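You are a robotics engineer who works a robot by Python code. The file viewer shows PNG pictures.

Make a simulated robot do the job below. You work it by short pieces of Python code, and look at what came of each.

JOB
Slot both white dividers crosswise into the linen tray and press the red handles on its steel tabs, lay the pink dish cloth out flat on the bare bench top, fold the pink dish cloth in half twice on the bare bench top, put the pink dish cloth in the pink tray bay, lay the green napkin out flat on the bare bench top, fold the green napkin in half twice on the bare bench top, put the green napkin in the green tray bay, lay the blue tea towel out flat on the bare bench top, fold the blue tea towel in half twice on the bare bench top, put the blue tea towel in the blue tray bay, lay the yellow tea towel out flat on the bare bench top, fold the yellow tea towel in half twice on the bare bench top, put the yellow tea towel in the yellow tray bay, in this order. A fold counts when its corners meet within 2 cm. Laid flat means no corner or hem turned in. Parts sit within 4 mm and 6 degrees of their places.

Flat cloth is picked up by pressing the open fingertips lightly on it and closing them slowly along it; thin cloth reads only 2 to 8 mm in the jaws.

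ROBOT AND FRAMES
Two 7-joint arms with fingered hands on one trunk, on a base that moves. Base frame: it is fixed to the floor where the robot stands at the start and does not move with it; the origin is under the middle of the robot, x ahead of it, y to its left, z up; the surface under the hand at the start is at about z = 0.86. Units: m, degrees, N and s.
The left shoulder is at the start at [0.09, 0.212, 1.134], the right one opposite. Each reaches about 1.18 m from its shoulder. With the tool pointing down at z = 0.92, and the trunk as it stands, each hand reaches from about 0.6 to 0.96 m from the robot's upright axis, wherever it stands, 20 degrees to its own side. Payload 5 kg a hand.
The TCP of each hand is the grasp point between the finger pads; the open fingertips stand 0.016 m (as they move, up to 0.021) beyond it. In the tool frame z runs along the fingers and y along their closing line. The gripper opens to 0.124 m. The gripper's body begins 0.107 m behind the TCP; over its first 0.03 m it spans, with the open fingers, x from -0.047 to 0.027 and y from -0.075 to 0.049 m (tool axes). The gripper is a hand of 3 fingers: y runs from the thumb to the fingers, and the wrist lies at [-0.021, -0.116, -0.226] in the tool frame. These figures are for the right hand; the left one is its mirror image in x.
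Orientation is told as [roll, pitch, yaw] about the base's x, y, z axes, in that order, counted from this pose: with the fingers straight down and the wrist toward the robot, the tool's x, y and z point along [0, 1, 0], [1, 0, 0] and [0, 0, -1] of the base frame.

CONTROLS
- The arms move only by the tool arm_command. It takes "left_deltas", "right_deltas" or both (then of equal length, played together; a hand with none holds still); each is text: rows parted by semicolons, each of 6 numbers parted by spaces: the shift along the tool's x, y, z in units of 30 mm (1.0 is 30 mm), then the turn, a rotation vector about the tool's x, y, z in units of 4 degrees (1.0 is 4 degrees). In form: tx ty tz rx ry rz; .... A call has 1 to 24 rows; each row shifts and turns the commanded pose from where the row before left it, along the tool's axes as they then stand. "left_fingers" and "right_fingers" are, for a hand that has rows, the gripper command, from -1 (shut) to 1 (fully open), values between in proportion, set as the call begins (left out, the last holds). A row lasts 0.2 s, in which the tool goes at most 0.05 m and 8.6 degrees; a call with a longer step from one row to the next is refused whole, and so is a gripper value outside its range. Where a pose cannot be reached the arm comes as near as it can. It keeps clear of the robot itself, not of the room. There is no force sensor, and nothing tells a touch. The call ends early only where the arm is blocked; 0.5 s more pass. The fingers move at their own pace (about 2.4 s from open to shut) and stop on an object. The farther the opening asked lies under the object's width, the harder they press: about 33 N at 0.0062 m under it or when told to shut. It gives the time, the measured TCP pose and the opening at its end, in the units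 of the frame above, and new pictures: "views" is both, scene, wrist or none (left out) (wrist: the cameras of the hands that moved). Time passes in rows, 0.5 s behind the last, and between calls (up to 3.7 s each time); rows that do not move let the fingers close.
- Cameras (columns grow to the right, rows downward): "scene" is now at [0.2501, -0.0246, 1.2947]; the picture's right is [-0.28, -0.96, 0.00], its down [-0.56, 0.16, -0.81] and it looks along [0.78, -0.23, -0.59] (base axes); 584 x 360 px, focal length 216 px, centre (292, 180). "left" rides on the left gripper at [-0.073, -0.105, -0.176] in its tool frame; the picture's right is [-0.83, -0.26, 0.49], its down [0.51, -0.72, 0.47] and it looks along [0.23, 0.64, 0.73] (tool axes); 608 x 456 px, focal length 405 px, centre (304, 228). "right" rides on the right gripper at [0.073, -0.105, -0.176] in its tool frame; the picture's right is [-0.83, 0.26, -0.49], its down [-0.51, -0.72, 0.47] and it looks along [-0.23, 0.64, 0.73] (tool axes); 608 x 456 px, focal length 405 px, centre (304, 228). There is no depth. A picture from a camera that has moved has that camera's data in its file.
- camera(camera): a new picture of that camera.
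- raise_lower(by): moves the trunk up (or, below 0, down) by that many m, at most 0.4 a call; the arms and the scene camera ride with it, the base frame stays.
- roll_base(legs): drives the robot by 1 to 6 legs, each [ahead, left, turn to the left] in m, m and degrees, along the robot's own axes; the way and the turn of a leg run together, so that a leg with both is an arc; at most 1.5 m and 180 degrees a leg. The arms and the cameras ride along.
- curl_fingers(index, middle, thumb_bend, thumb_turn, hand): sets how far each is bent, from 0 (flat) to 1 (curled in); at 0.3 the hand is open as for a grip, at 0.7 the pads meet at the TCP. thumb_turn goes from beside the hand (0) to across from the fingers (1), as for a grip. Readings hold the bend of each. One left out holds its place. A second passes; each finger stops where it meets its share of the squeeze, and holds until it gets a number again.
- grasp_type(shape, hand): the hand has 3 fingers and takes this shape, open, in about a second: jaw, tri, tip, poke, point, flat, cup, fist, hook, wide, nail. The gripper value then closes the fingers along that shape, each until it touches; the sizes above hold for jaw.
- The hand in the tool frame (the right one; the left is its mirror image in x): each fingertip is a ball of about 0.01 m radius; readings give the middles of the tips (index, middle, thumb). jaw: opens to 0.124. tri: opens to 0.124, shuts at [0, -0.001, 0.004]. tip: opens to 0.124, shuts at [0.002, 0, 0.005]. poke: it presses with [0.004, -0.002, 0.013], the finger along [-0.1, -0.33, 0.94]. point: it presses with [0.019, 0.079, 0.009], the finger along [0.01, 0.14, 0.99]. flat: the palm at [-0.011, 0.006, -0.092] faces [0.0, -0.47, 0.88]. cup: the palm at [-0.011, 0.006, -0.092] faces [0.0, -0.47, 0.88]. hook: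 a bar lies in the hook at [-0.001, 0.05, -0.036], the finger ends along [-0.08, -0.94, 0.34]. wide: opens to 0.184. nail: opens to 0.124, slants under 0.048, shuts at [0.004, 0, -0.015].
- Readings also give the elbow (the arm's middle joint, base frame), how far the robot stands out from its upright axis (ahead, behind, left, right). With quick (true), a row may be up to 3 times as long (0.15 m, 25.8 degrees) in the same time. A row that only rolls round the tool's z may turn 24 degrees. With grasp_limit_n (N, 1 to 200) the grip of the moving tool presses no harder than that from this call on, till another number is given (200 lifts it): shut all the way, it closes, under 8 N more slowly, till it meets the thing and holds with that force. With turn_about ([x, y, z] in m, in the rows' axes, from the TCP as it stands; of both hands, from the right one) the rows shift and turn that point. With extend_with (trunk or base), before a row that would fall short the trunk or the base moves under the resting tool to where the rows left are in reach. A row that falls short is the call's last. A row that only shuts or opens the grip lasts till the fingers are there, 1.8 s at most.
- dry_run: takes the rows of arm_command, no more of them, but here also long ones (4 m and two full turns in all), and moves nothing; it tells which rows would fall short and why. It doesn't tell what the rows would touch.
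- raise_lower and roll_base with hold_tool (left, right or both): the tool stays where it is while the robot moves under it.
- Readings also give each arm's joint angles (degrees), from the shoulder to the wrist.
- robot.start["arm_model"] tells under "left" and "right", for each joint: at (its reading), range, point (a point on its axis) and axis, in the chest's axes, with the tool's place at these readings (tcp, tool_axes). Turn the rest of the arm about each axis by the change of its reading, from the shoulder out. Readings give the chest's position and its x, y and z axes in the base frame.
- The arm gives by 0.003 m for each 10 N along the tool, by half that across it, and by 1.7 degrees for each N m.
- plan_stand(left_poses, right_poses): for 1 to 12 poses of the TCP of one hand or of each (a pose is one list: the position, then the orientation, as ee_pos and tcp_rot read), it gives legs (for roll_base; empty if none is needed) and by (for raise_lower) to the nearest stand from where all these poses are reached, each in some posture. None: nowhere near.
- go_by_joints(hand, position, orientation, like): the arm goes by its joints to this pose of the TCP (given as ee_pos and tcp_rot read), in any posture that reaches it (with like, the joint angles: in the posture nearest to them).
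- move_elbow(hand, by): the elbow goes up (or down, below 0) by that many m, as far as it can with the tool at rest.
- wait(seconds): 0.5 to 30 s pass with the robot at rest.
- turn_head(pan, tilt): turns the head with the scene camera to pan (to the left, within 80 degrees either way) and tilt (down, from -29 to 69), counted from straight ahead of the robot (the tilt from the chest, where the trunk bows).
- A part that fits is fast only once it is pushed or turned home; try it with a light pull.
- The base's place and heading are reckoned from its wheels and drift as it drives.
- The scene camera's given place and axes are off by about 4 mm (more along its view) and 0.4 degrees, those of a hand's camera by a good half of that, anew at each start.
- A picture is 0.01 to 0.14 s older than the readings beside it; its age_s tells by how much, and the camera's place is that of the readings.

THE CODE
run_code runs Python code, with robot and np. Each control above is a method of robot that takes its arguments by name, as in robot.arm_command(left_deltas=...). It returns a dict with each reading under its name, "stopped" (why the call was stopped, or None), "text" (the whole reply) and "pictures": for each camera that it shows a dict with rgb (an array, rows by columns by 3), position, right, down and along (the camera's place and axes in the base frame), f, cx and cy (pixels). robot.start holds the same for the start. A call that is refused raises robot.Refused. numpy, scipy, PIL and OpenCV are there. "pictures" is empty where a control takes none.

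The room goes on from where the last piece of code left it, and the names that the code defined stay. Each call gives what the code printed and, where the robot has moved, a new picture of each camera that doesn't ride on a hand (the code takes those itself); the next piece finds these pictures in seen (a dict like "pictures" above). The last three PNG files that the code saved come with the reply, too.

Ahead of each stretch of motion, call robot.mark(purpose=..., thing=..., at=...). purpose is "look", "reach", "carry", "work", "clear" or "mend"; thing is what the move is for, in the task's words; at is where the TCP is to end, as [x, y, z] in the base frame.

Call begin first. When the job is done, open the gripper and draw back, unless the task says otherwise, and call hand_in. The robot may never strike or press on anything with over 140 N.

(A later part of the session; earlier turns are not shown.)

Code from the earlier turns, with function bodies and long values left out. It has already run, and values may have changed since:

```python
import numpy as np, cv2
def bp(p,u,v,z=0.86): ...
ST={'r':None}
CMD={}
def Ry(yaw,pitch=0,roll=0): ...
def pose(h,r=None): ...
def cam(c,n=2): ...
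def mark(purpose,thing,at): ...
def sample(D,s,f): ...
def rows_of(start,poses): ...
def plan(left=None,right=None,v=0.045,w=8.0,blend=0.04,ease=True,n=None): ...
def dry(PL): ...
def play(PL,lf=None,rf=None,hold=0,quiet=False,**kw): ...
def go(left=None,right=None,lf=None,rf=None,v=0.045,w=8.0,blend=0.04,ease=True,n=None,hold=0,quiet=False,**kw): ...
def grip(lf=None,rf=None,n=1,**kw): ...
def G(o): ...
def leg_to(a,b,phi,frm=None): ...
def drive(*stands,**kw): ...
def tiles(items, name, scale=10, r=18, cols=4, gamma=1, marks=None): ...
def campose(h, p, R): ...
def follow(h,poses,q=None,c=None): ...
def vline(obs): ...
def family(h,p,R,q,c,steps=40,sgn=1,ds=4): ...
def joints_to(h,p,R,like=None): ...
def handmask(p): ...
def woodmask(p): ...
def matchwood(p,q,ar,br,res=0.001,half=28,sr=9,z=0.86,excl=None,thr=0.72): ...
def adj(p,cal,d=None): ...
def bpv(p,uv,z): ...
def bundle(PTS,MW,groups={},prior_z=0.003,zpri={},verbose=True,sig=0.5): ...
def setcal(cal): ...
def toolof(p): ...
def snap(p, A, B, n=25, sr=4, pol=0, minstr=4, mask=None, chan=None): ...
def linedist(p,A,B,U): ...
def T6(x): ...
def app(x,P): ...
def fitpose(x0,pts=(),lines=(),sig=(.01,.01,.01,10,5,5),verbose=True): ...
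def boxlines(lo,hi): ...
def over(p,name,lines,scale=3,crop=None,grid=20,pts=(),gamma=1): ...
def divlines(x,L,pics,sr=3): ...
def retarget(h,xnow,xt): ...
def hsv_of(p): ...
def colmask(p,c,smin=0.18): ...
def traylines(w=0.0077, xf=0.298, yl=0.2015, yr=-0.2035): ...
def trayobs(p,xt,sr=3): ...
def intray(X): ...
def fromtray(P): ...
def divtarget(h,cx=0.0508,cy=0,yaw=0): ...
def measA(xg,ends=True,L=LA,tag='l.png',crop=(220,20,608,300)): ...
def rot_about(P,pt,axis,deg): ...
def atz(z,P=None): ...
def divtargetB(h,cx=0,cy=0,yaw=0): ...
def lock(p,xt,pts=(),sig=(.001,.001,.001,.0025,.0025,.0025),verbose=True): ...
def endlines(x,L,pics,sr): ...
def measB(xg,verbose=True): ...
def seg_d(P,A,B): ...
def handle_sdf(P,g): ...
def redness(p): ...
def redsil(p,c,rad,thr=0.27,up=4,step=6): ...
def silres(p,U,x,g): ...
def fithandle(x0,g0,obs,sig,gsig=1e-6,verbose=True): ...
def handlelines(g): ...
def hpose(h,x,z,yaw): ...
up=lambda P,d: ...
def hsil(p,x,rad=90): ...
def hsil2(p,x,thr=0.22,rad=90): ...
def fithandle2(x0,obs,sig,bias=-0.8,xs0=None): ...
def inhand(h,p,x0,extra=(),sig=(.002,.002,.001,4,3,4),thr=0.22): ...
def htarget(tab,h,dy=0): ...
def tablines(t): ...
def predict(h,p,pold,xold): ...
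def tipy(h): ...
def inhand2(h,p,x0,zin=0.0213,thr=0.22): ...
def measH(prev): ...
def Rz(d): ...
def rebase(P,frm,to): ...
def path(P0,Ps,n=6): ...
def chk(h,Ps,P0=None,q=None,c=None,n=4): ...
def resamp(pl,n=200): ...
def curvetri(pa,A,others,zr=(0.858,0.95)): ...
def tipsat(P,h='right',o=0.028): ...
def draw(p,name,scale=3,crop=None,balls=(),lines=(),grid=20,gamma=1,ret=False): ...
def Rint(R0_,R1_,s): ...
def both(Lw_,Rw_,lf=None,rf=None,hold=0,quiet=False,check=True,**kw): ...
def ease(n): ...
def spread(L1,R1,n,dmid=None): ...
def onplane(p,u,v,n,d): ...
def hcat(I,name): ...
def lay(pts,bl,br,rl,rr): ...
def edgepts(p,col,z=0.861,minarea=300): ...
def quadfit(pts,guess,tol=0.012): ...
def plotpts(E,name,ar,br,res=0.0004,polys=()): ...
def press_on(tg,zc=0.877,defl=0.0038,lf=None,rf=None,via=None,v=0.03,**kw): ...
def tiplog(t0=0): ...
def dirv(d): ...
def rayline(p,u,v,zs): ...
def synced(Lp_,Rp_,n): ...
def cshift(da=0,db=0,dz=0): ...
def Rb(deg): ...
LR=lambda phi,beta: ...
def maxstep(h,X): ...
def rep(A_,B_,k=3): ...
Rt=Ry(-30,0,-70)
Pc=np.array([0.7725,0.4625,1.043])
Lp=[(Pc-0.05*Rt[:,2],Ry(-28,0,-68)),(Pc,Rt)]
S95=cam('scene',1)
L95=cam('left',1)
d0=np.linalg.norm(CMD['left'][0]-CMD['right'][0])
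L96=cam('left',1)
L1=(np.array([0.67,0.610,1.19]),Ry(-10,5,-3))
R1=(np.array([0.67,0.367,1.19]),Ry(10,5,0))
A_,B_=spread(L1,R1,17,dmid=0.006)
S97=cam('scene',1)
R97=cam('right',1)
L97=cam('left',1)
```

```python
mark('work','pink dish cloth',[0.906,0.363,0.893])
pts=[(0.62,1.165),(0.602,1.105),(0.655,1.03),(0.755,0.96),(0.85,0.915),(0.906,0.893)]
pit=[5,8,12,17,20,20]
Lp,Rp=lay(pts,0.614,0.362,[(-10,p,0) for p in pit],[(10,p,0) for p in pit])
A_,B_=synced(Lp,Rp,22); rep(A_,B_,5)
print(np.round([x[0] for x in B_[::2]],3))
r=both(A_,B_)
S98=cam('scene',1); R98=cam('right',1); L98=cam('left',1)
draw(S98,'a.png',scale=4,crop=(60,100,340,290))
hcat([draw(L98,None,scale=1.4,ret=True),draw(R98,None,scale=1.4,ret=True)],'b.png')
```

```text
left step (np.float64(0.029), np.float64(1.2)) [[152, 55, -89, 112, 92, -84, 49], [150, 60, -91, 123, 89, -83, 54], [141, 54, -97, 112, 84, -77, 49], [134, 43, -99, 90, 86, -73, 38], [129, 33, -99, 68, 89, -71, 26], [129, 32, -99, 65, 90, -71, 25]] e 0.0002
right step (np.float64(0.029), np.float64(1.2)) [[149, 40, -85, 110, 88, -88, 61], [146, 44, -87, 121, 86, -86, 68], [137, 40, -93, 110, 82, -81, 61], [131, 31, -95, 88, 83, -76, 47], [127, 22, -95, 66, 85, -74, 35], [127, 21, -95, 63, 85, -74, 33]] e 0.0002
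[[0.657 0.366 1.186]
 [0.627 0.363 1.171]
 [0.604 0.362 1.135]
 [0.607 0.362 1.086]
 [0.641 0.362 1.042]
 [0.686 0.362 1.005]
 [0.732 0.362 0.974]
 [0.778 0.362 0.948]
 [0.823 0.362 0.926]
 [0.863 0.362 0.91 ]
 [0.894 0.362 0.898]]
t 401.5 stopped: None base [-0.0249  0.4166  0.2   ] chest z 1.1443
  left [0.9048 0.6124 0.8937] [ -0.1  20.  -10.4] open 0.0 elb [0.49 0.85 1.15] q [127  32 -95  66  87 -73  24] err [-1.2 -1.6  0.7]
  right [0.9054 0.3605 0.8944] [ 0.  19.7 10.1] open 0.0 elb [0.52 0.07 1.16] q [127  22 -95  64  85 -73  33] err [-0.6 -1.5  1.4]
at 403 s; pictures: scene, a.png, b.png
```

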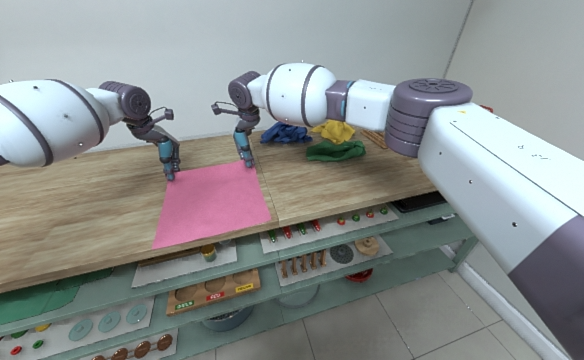

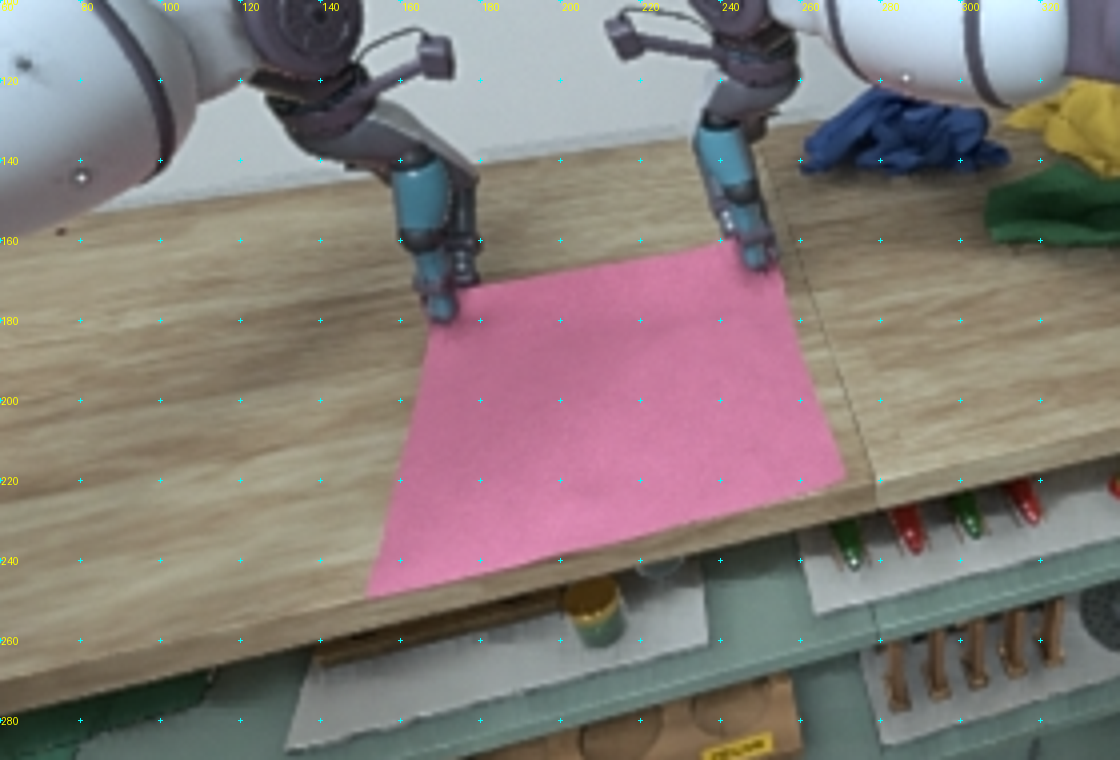

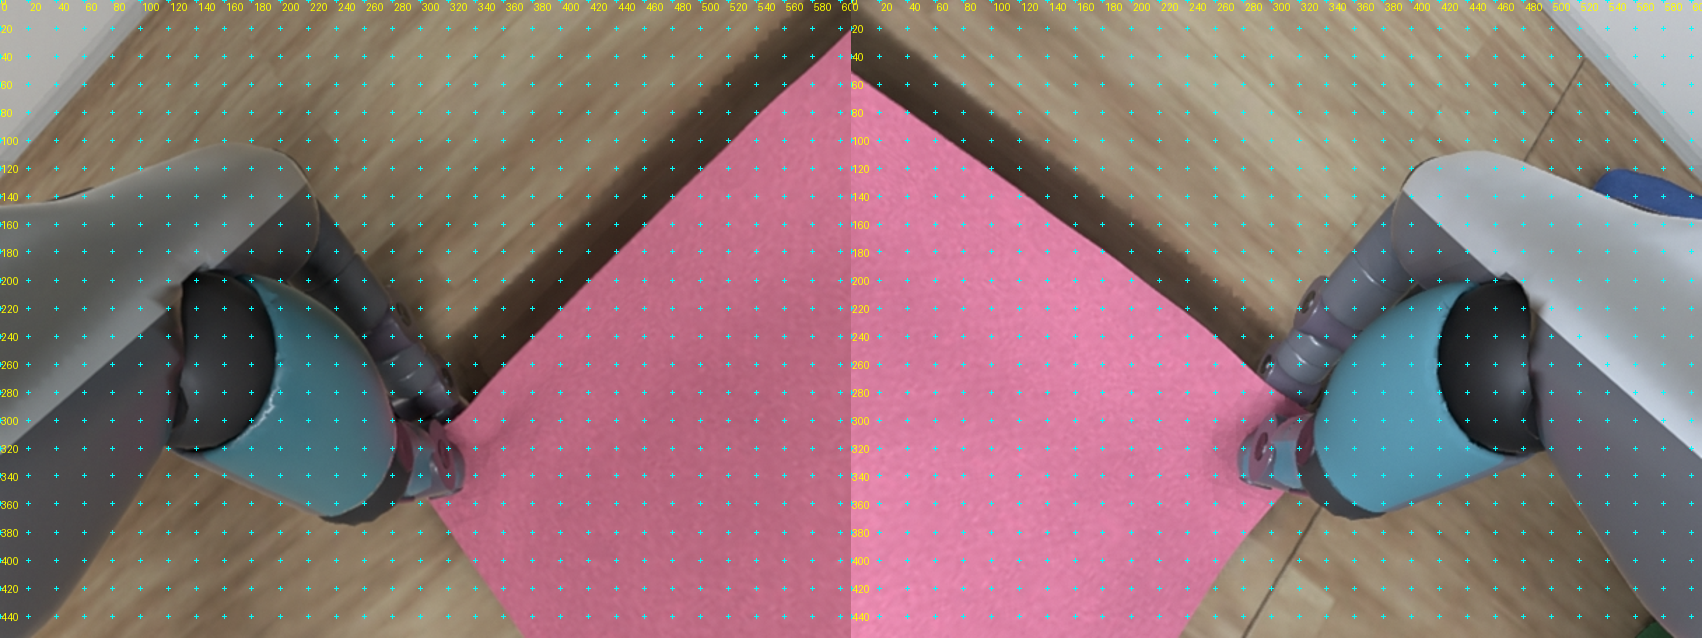

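```python
print(np.round(bp(S98,151.5,249,0.861),4),np.round(bp(S98,271,219,0.861),4))
for uv in [(100,259.5),(140,251.2),(200,236.5),(300,214.5),(330,208)]: print('edge',np.round(bp(S98,*uv,0.86),4))
draw(S98,'a.png',scale=7,crop=(130,200,300,270),grid=10)
```

```text
[0.6332 0.6316 0.861 ] [0.6454 0.3366 0.861 ]
edge [0.637 0.74  0.86 ]
edge [0.6352 0.6571 0.86  ]
edge [0.6398 0.5218 0.86  ]
edge [0.6394 0.2547 0.86  ]
edge [0.6389 0.163  0.86  ]
at 403 s; pictures: a.png
```

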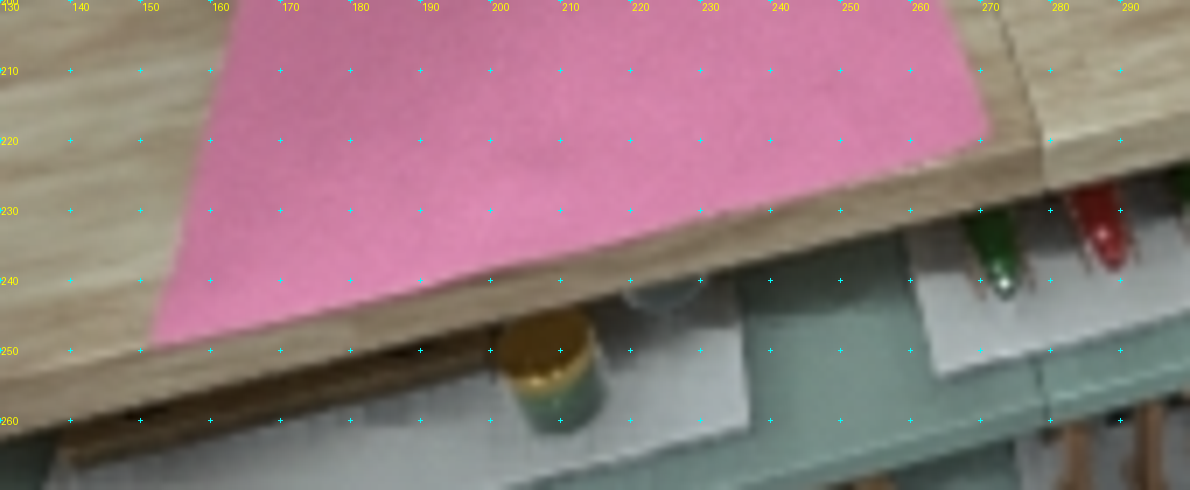

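```python
mark('work','pink dish cloth',[0.917,0.362,0.895])
go(left=[(np.array([0.928,0.614,0.895]),Ry(-10,16))],right=[(np.array([0.916,0.362,0.895]),Ry(10,16))],n=2,quiet=True)
mark('clear','pink dish cloth',[0.92,0.36,0.95])
L0,R0=CMD['left'],CMD['right']
seq=[((0,0,0),16)]*5+[((0.003,0,0.004),15),((0.006,0,0.014),13),((0.006,0,0.030),9),((0.0,0,0.050),4)]
both([(L0[0]+np.array(d),Ry(-10,p)) for d,p in seq],[(R0[0]+np.array(d),Ry(10,p)) for d,p in seq],lf=G(0.09),rf=G(0.09))
S99=cam('scene',1); R99=cam('right',1); L99=cam('left',1)
draw(S99,'a.png',scale=4,crop=(60,100,340,290))
hcat([draw(L99,None,scale=1.4,ret=True),draw(R99,None,scale=1.4,ret=True)],'b.png')
```

```text
t 408.1 stopped: None base [-0.025   0.4165  0.2   ] chest z 1.1462
  left [0.9273 0.6134 0.9433] [  0.1   3.9 -10.4] open 0.0874 elb [0.46 0.9  1.17] q [129  38 -94  76  77 -62  32] err [-0.7 -0.6 -1.7]
  right [0.9144 0.3585 0.9464] [-0.2  3.8  9.9] open 0.0887 elb [0.5  0.02 1.18] q [130  28 -95  78  74 -64  44] err [-1.6 -3.5  1.4]
at 408 s; pictures: scene, a.png, b.png
```

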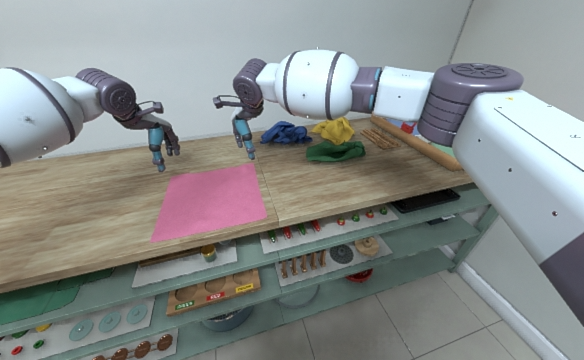

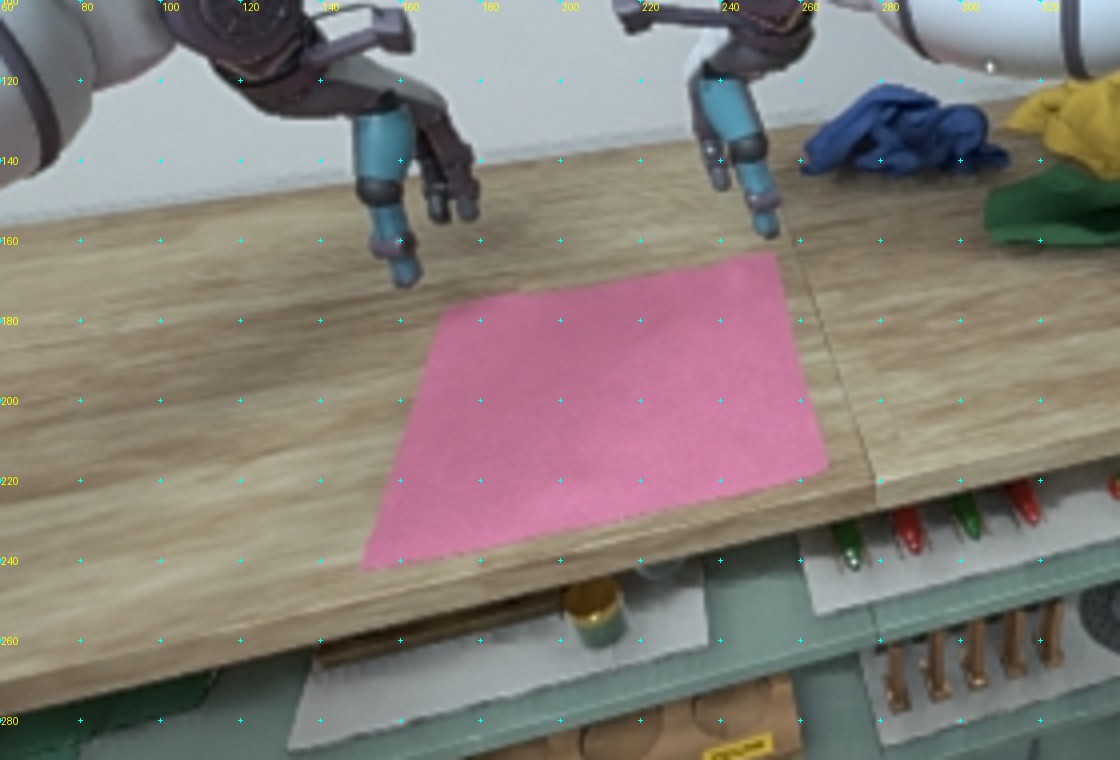

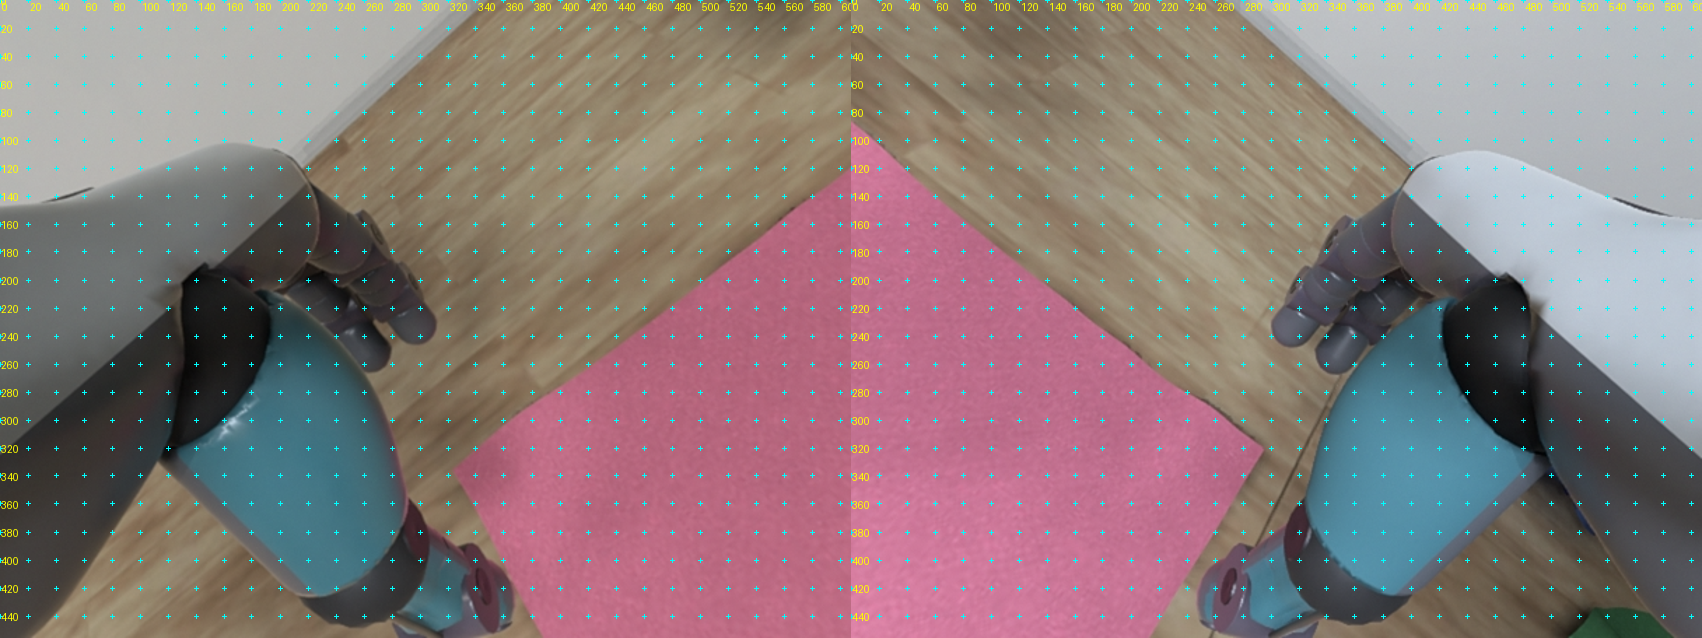

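```python
def corners(pics,col,guess,z=0.8615):
    P=np.vstack([e for e in (edgepts(p,col,z) for p in pics) if len(e)]); g,n=quadfit(P,guess)
    print(np.round(g,4).tolist(),n,'sides',np.round([np.linalg.norm(g[i]-g[(i+1)%4]) for i in range(4)],3)); return g
Q=corners([S99,L99,R99],'pink',[(0.655,0.64),(0.652,0.345),(0.945,0.34),(0.945,0.63)])
print(np.round(bp(S99,150,242,0.861),4),np.round(bp(S99,267,216.5,0.861),4))
Lp=[(np.array([0.80,0.625,0.975]),Ry(-15,-15)),(np.array([0.66,0.63,0.95]),Ry(-20,-38)),(np.array([0.635,0.63,0.87]),Ry(-20,-45))]
Rp=[(np.array([0.80,0.355,0.975]),Ry(15,-15)),(np.array([0.66,0.355,0.95]),Ry(20,-38)),(np.array([0.635,0.355,0.87]),Ry(20,-45))]
A_,B_=synced(Lp,Rp,13); rep(A_,B_)
print([np.round(min(t[2] for t in tipsat(P,'right',0.124)),3) for P in B_]); print([np.round(tipsat(P,'right',0.124)[2][0],3) for P in B_])
ex=[(np.array([0.65,0.63,0.823]),Ry(-20,-45)),(np.array([0.59,0.63,0.823]),Ry(-20,-45)),(np.array([0.616,0.62,0.866]),Ry(-20,-65))]
chk('left',ex,P0=A_[-1],q=follow('left',A_)[-1][0],n=1)
ex=[(np.array([0.65,0.355,0.823]),Ry(20,-45)),(np.array([0.59,0.355,0.823]),Ry(20,-45)),(np.array([0.616,0.365,0.866]),Ry(20,-65))]
chk('right',ex,P0=B_[-1],q=follow('right',B_)[-1][0],n=1)
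```

```text
[[0.6522, 0.641], [0.6492, 0.3464], [0.9466, 0.339], [0.9496, 0.6322]] [np.int64(111), np.int64(171), np.int64(613), np.int64(161)] sides [0.295 0.297 0.293 0.297]
[0.6582 0.6409 0.861 ] [0.6591 0.3451 0.861 ]
left step (np.float64(0.038), np.float64(5.5)) [[130, 41, -94, 82, 75, -60, 35], [130, 54, -94, 104, 61, -54, 47], [125, 69, -92, 127, 37, -47, 64], [109, 78, -91, 138, -2, -40, 86], [97, 78, -92, 136, -29, -42, 103], [97, 78, -92, 136, -29, -42, 103]] e 0.0
right step (np.float64(0.037), np.float64(5.5)) [[131, 30, -96, 82, 71, -63, 47], [132, 41, -96, 104, 55, -59, 61], [128, 52, -95, 127, 30, -60, 78], [115, 57, -97, 139, -2, -62, 90], [105, 57, -100, 138, -22, -63, 96], [105, 57, -100, 138, -22, -63, 96]] e 0.0
[np.float64(0.943), np.float64(0.95), np.float64(0.952), np.float64(0.953), np.float64(0.953), np.float64(0.95), np.float64(0.943), np.float64(0.929), np.float64(0.909), np.float64(0.885), np.float64(0.859), np.float64(0.835), np.float64(0.816)]
[np.float64(0.829), np.float64(0.81), np.float64(0.787), np.float64(0.76), np.float64(0.729), np.float64(0.695), np.float64(0.661), np.float64(0.633), np.float64(0.612), np.float64(0.599), np.float64(0.593), np.float64(0.59), np.float64(0.588)]
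left [0.65  0.63  0.823] [ -0. -45. -20.] q [ 94.  74. -93. 131. -36. -42. 108.] e 0.0 elb [0.21 1.08 1.05]
left [0.59  0.63  0.823] [  0. -45. -20.] q [ 90.  79. -95. 138. -41. -45. 109.] e 0.0 elb [0.17 1.09 1.06]
left [0.616 0.62  0.866] [  0. -65. -20.] q [ 85.  75. -93. 133. -69. -55. 126.] e 0.0 elb [0.19 1.08 1.03]
right [0.65  0.355 0.823] [ -0. -45.  20.] q [ 101.   56. -101.  133.  -28.  -61.  100.] e 0.0 elb [ 0.34 -0.17  1.01]
right [0.59  0.355 0.823] [ -0. -45.  20.] q [  98.   57. -103.  140.  -32.  -66.   98.] e 0.0 elb [ 0.32 -0.18  1.  ]
right [0.616 0.365 0.866] [ -0. -65.  20.] q [  93.   55. -101.  134.  -57.  -69.  108.] e 0.0 elb [ 0.32 -0.16  0.97]
at 408 s; pictures: none, as the robot has not moved
```

```python
mark('reach','pink dish cloth',[0.65,0.355,0.823])
r=both(A_,B_,lf=1,rf=1)
S100=cam('scene',1); R100=cam('right',1); L100=cam('left',1)
draw(S100,'a.png',scale=3,crop=(20,100,400,340))
hcat([draw(L100,None,scale=1.4,ret=True),draw(R100,None,scale=1.4,ret=True)],'b.png')
print(ST['r']['left_fingertips'],ST['r']['right_fingertips'])
```

```text
t 411.1 stopped: None base [-0.0248  0.4166  0.2   ] chest z 1.1454
  left [0.6367 0.6278 0.867 ] [ -0.4 -45.  -20.1] open 0.1215 elb [0.19 1.09 1.07] q [ 96  78 -91 136 -29 -41 103] err [ 1.7 -2.2 -3. ]
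  right [0.6345 0.3562 0.8713] [ -0.1 -45.3  19.9] open 0.1178 elb [ 0.34 -0.17  1.03] q [104  57 -99 138 -23 -64  96] err [-0.5  1.2  1.3]
[[-0.0087, 0.0711, 0.0045], [0.0157, 0.0714, 0.0053], [0.0006, -0.0711, 0.0021]] [[0.0098, 0.0716, 0.0038], [-0.0162, 0.0724, 0.0056], [0.0002, -0.0721, 0.0017]]
at 413 s; pictures: scene, a.png, b.png
```

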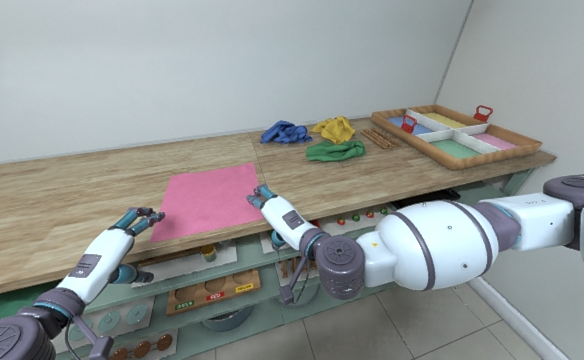

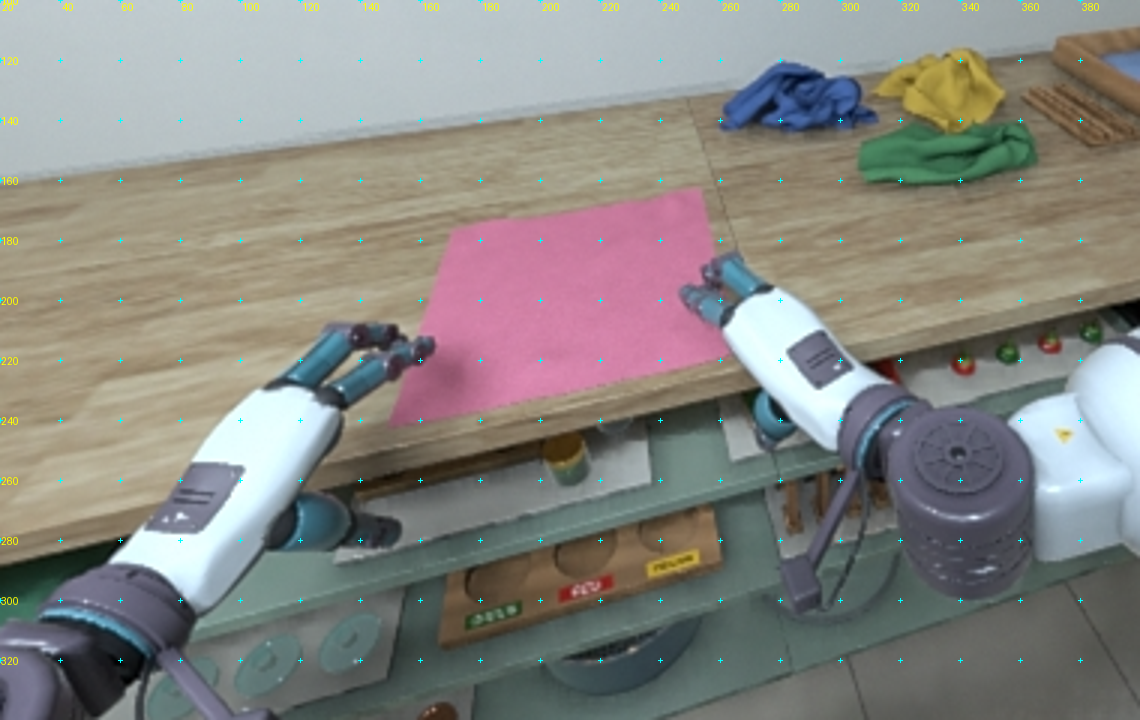

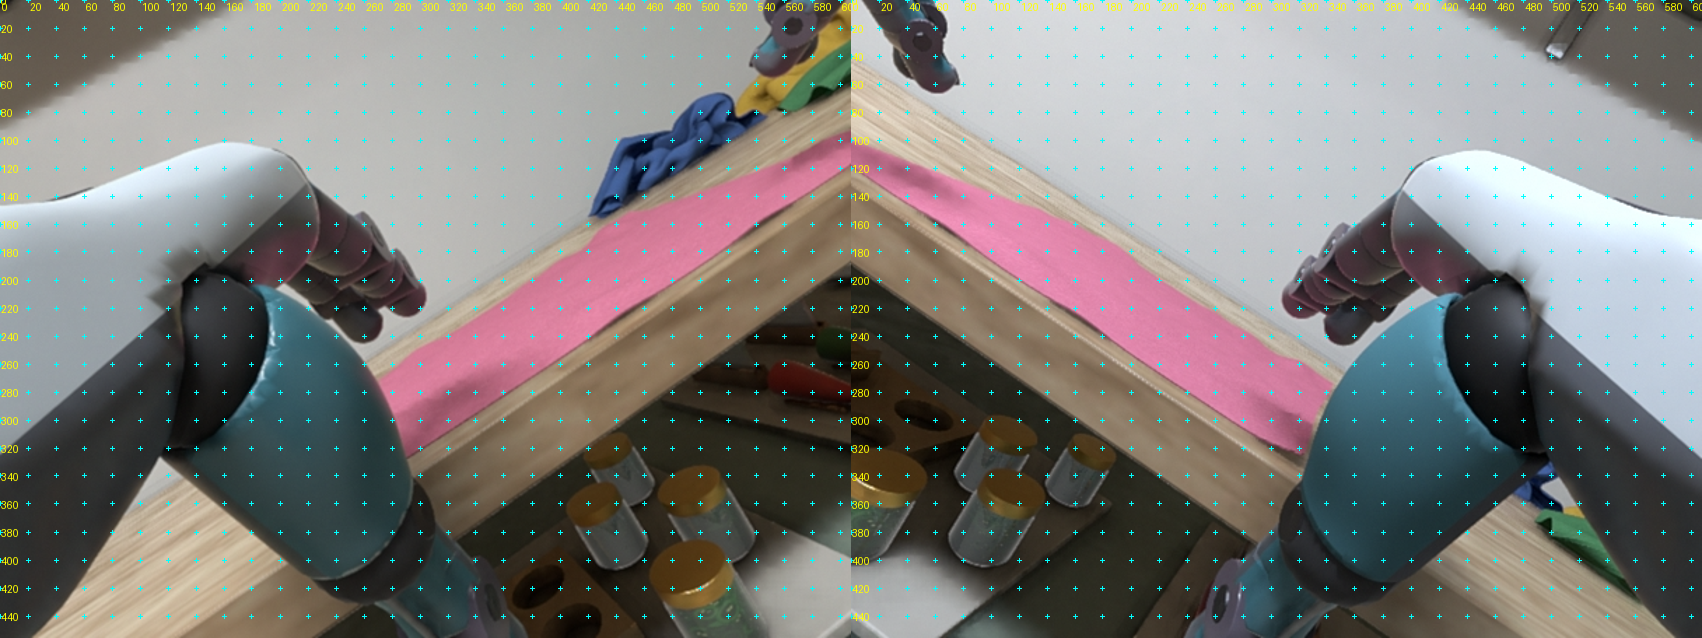

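```python
def azline(obs):
    M=[];y=[]
    for p,u,v in obs:
        o=np.array(p['position']); X=onplane(p,u,v,np.array([1.,0,0]),0.63); d=X-o; n=np.array([-d[2],d[0]]); n/=np.linalg.norm(n); M.append(n); y.append(n@o[[0,2]]); print('   ',p['cam'],u,v,np.round(X,4))
    s=np.linalg.lstsq(np.array(M),np.array(y),rcond=None)[0]; print(np.round(s,4),np.round((np.array(M)@s-y)*1000,1)); return s
print('bottom'); azline([(L100,330,387),(L100,600,190),(R100,3,187),(R100,285,388),(S100,180,251.3),(S100,240,237)])
hcat([draw(L100,None,scale=5,crop=(280,240,440,400),grid=10,gamma=0.8,ret=True),draw(S100,None,scale=12,crop=(160,215,240,265),grid=5,ret=True)],'a.png')
```

```text
bottom
    left 330 387 [0.63   0.6363 0.831 ]
    left 600 190 [0.63   0.4523 0.8347]
    right 3 187 [0.63   0.5411 0.8332]
    right 285 388 [0.63   0.3458 0.8313]
    scene 180 251.3 [0.63   0.5758 0.8336]
    scene 240 237 [0.63   0.4261 0.8353]
[0.6326 0.8315] [ 1.5 -1.9 -0.6  1.2  0.5 -0.6]
at 413 s; pictures: a.png
```

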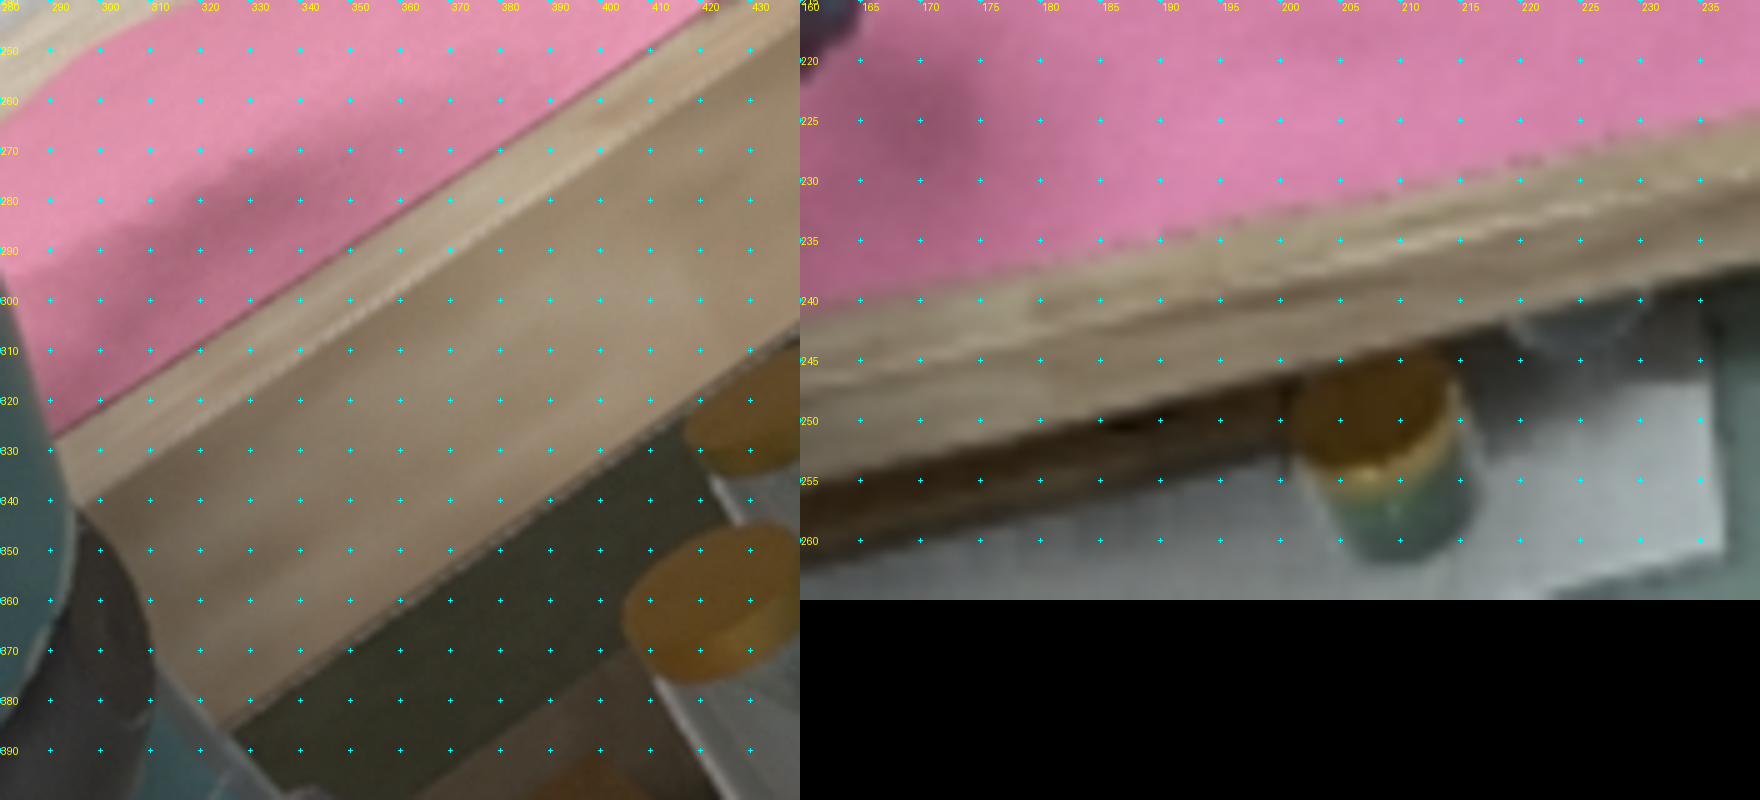

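```python
mark('work','pink dish cloth',[0.594,0.358,0.822])
def tipz(h):
    p,R=pose(h); return [np.round(p+R@np.array(t),4) for t in ST['r'][h+'_fingertips']]
go(left=[(np.array([0.6495,0.628,0.834]),Ry(-20,-45))],right=[(np.array([0.6495,0.358,0.834]),Ry(20,-45))],n=3)
dz={}
for h in ('left','right'):
    T=tipz(h); print(h,T); dz[h]=0.8715-0.003-min(T[0][2],T[1][2])
print(dz)
L0,R0=CMD['left'],CMD['right']
seq=[(0,0.7),(0,1),(-0.008,1),(-0.022,1),(-0.038,1),(-0.051,1),(-0.056,1)]
r=both([(L0[0]+[da,0,s*dz['left']],L0[1]) for da,s in seq],[(R0[0]+[da,0,s*dz['right']],R0[1]) for da,s in seq])
for h in ('left','right'): print(h,tipz(h))
S101=cam('scene',1); R101=cam('right',1); L101=cam('left',1)
draw(S101,'a.png',scale=3,crop=(20,100,400,340))
hcat([draw(L101,None,scale=1.4,ret=True,gamma=0.8),draw(R101,None,scale=1.4,ret=True,gamma=0.8)],'b.png')
```

```text
t 414.0 stopped: None base [-0.0249  0.4166  0.2   ] chest z 1.1454
  left [0.6508 0.6269 0.8334] [ -0.4 -44.8 -20.2] open 0.1215 elb [0.21 1.08 1.05] q [ 93  75 -91 132 -34 -41 106] err [ 1.3 -1.1 -0.6]
  right [0.6493 0.3582 0.834 ] [ -0.2 -45.3  19.9] open 0.1178 elb [ 0.34 -0.17  1.01] q [ 102   56 -100  134  -27  -62   98] err [-0.2  0.2  0. ]
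left [array([0.6981, 0.6002, 0.8803]), array([0.7074, 0.6228, 0.8799]), array([0.6051, 0.6444, 0.7818])]
right [array([0.6959, 0.3854, 0.8822]), array([0.7064, 0.3616, 0.8816]), array([0.6027, 0.3415, 0.7816])]
{'left': np.float64(-0.011399999999999966), 'right': np.float64(-0.0131)}
t 416.4 stopped: None base [-0.0248  0.4166  0.2   ] chest z 1.1452
  left [0.594  0.6272 0.8224] [ -0.4 -44.8 -20.2] open 0.1215 elb [0.17 1.09 1.05] q [ 88  78 -91 138 -40 -44 108] err [ 0.5 -0.8 -0.2]
  right [0.5939 0.3566 0.8235] [ -0.2 -45.4  19.9] open 0.1193 elb [ 0.32 -0.17  1.  ] q [  98   57 -103  139  -32  -67   98] err [ 0.4 -1.4  2.6]
left [array([0.6413, 0.6005, 0.8693]), array([0.6505, 0.6231, 0.8689]), array([0.5483, 0.6447, 0.7708])]
right [array([0.6405, 0.3838, 0.8718]), array([0.651 , 0.36  , 0.8712]), array([0.5474, 0.3399, 0.771 ])]
at 417 s; pictures: scene, a.png, b.png
```

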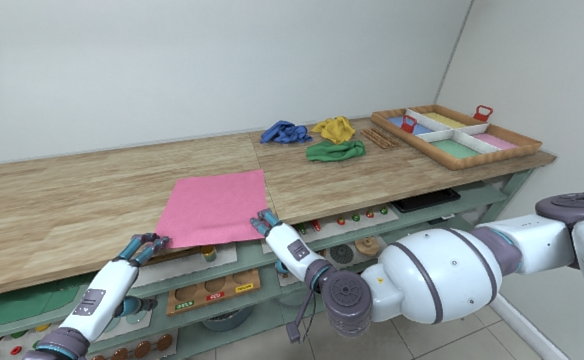

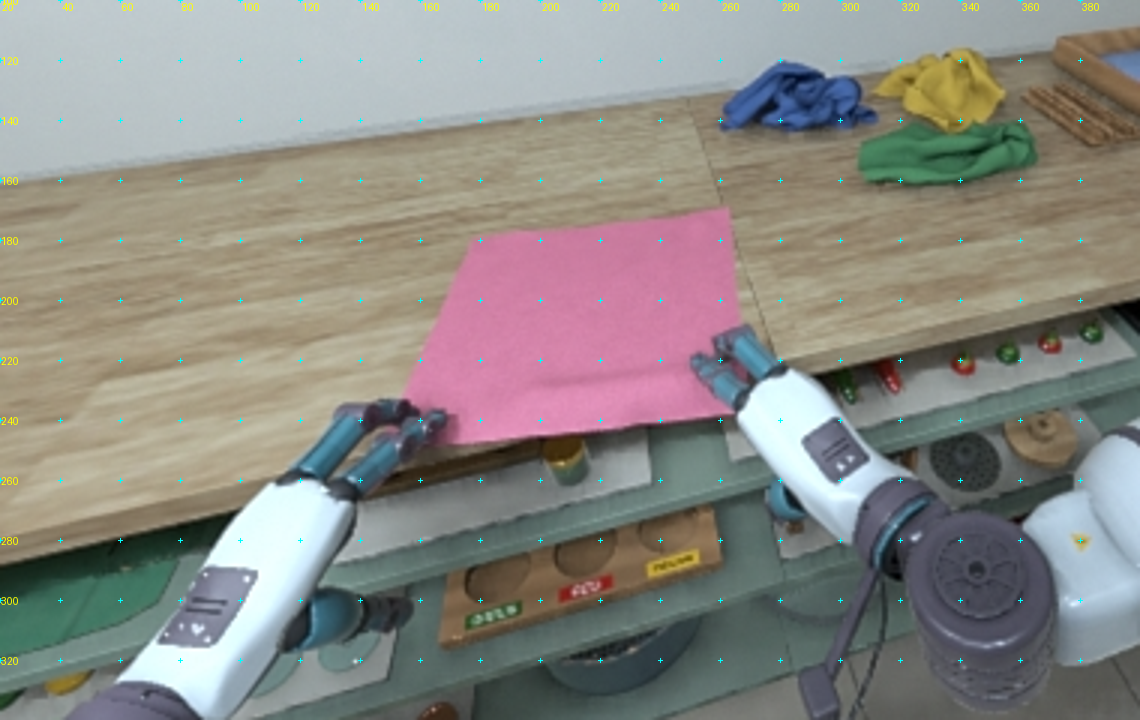

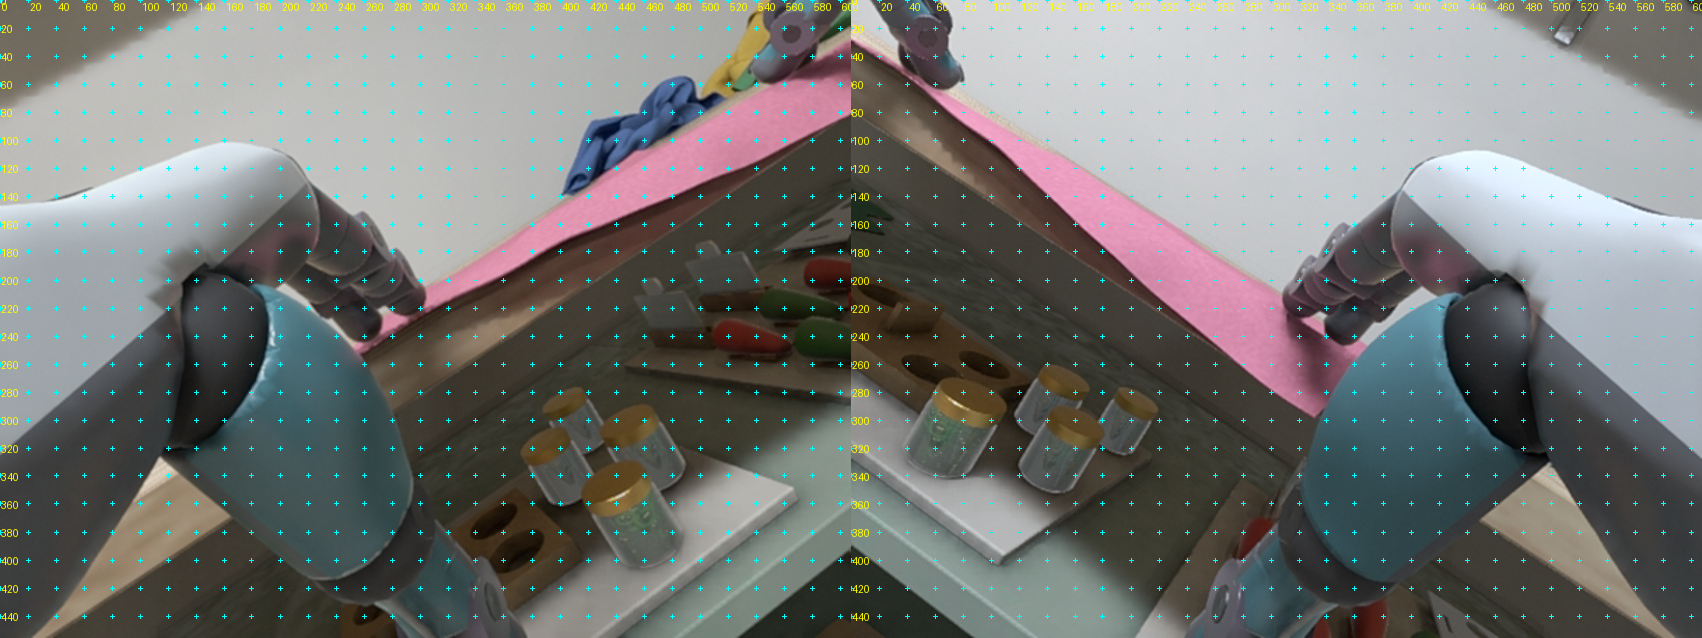

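```python
curvetri(L101,[(300,222),(340,203),(400,174),(460,147),(520,122),(600,84)],[(S101,[(150,248.3),(168,248),(190,247),(215,244.5),(240,241.5),(265,238)])],zr=(0.83,0.87))
curvetri(R101,[(335,298),(280,254),(200,197),(140,141)],[(S101,[(150,248.3),(168,248),(190,247),(215,244.5),(240,241.5),(265,238),(280,236)])],zr=(0.82,0.87))
print(np.round(bp(S101,178,178.5,0.8615),3),np.round(bp(S101,262.5,169.5,0.8615),3),np.round(bp(S101,155.5,232,0.8615),3),np.round(bp(S101,266,207,0.8615),3))
draw(S101,'a.png',scale=8,crop=(130,160,300,270),grid=10)
```

```text
(300, 222) [0.623 0.602 0.861] 3.2
(340, 203) [0.62  0.576 0.858] 1.6
(400, 174) [0.619 0.536 0.854] 2.4
(460, 147) [0.616 0.496 0.848] 1.8
(520, 122) [0.612 0.457 0.842] 1.2
(600, 84) [0.611 0.399 0.835] 0.8
(335, 298) [0.606 0.349 0.834] 0.1
(280, 254) [0.608 0.388 0.837] 0.2
(200, 197) [0.615 0.449 0.839] 0.9
(140, 141) [0.614 0.499 0.848] 1.3
[0.928 0.607 0.862] [0.897 0.315 0.862] [0.687 0.633 0.862] [0.696 0.341 0.861]
at 417 s; pictures: a.png
```

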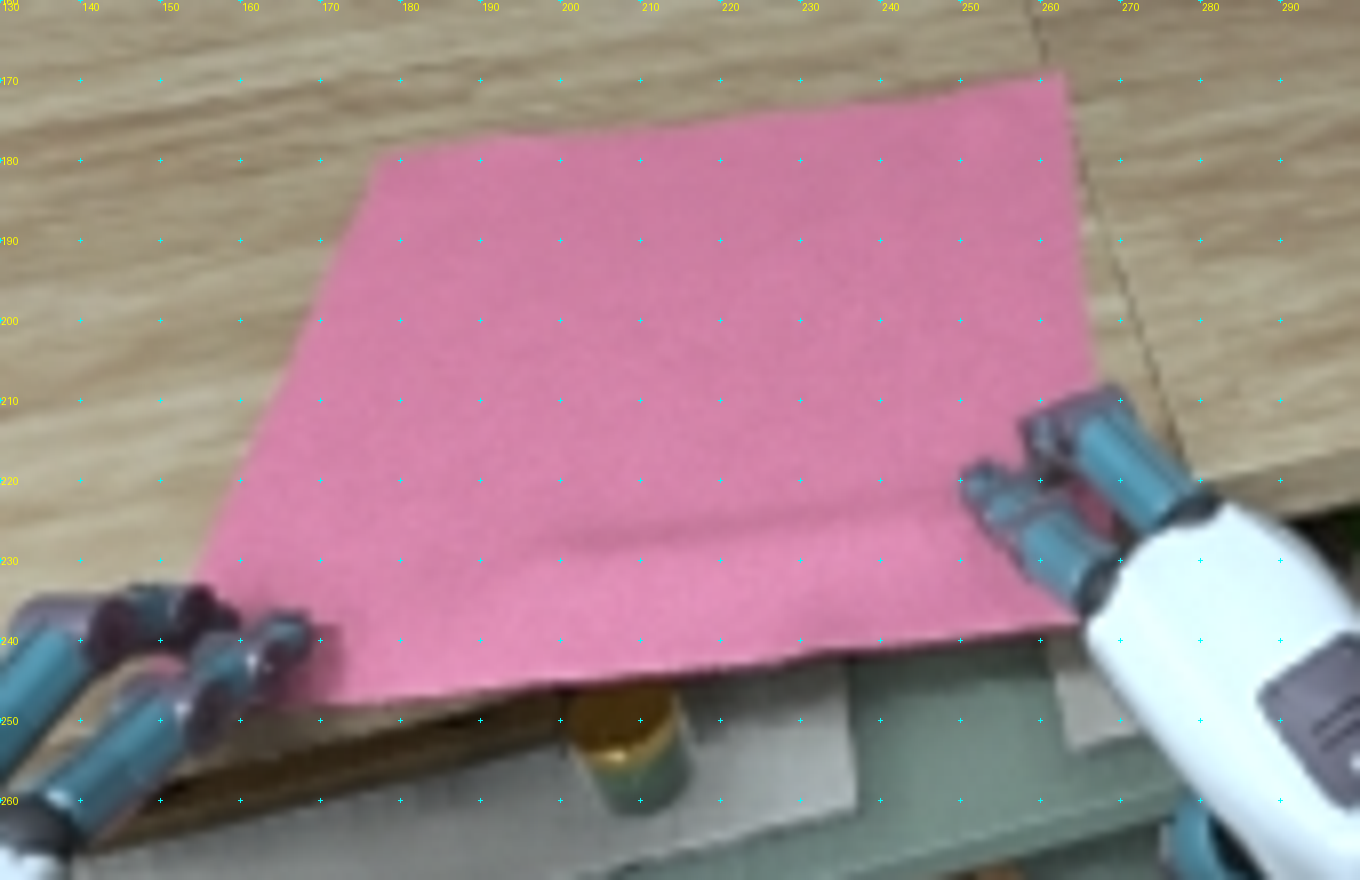

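```python
mark('work','pink dish cloth',[0.594,0.626,0.818])
L0=CMD['left']
seq=[(0.008,0.005),(0.024,0.005),(0.029,0.0),(0.029,-0.004),(0.022,-0.004),(0.009,-0.004),(0.001,-0.004)]
r=both([(L0[0]+[da,-0.002,dz_],L0[1]) for da,dz_ in seq],None)
print(tipz('left'))
S102=cam('scene',1); R102=cam('right',1); L102=cam('left',1)
draw(S102,'a.png',scale=8,crop=(130,160,300,270),grid=10)
hcat([draw(L102,None,scale=1.4,ret=True,gamma=0.8),draw(R102,None,scale=1.4,ret=True,gamma=0.8)],'b.png')
```

```text
t 418.5 stopped: None base [-0.0248  0.4166  0.2   ] chest z 1.1424
  left [0.5969 0.6243 0.8195] [ -0.  -45.7 -20.3] open 0.1217 elb [0.18 1.09 1.05] q [ 89  78 -93 138 -41 -45 108] err [ 2.4 -1.7  0.9]
  right [0.5939 0.3565 0.8237] [ -0.2 -45.3  20. ] open 0.1193 elb [ 0.32 -0.17  1.  ] q [  98   57 -102  140  -32  -67   98] err [ 0.4 -1.5  2.8]
[array([0.643 , 0.5991, 0.8685]), array([0.6543, 0.6186, 0.8686]), array([0.5519, 0.6415, 0.7671])]
at 419 s; pictures: scene, a.png, b.png
```

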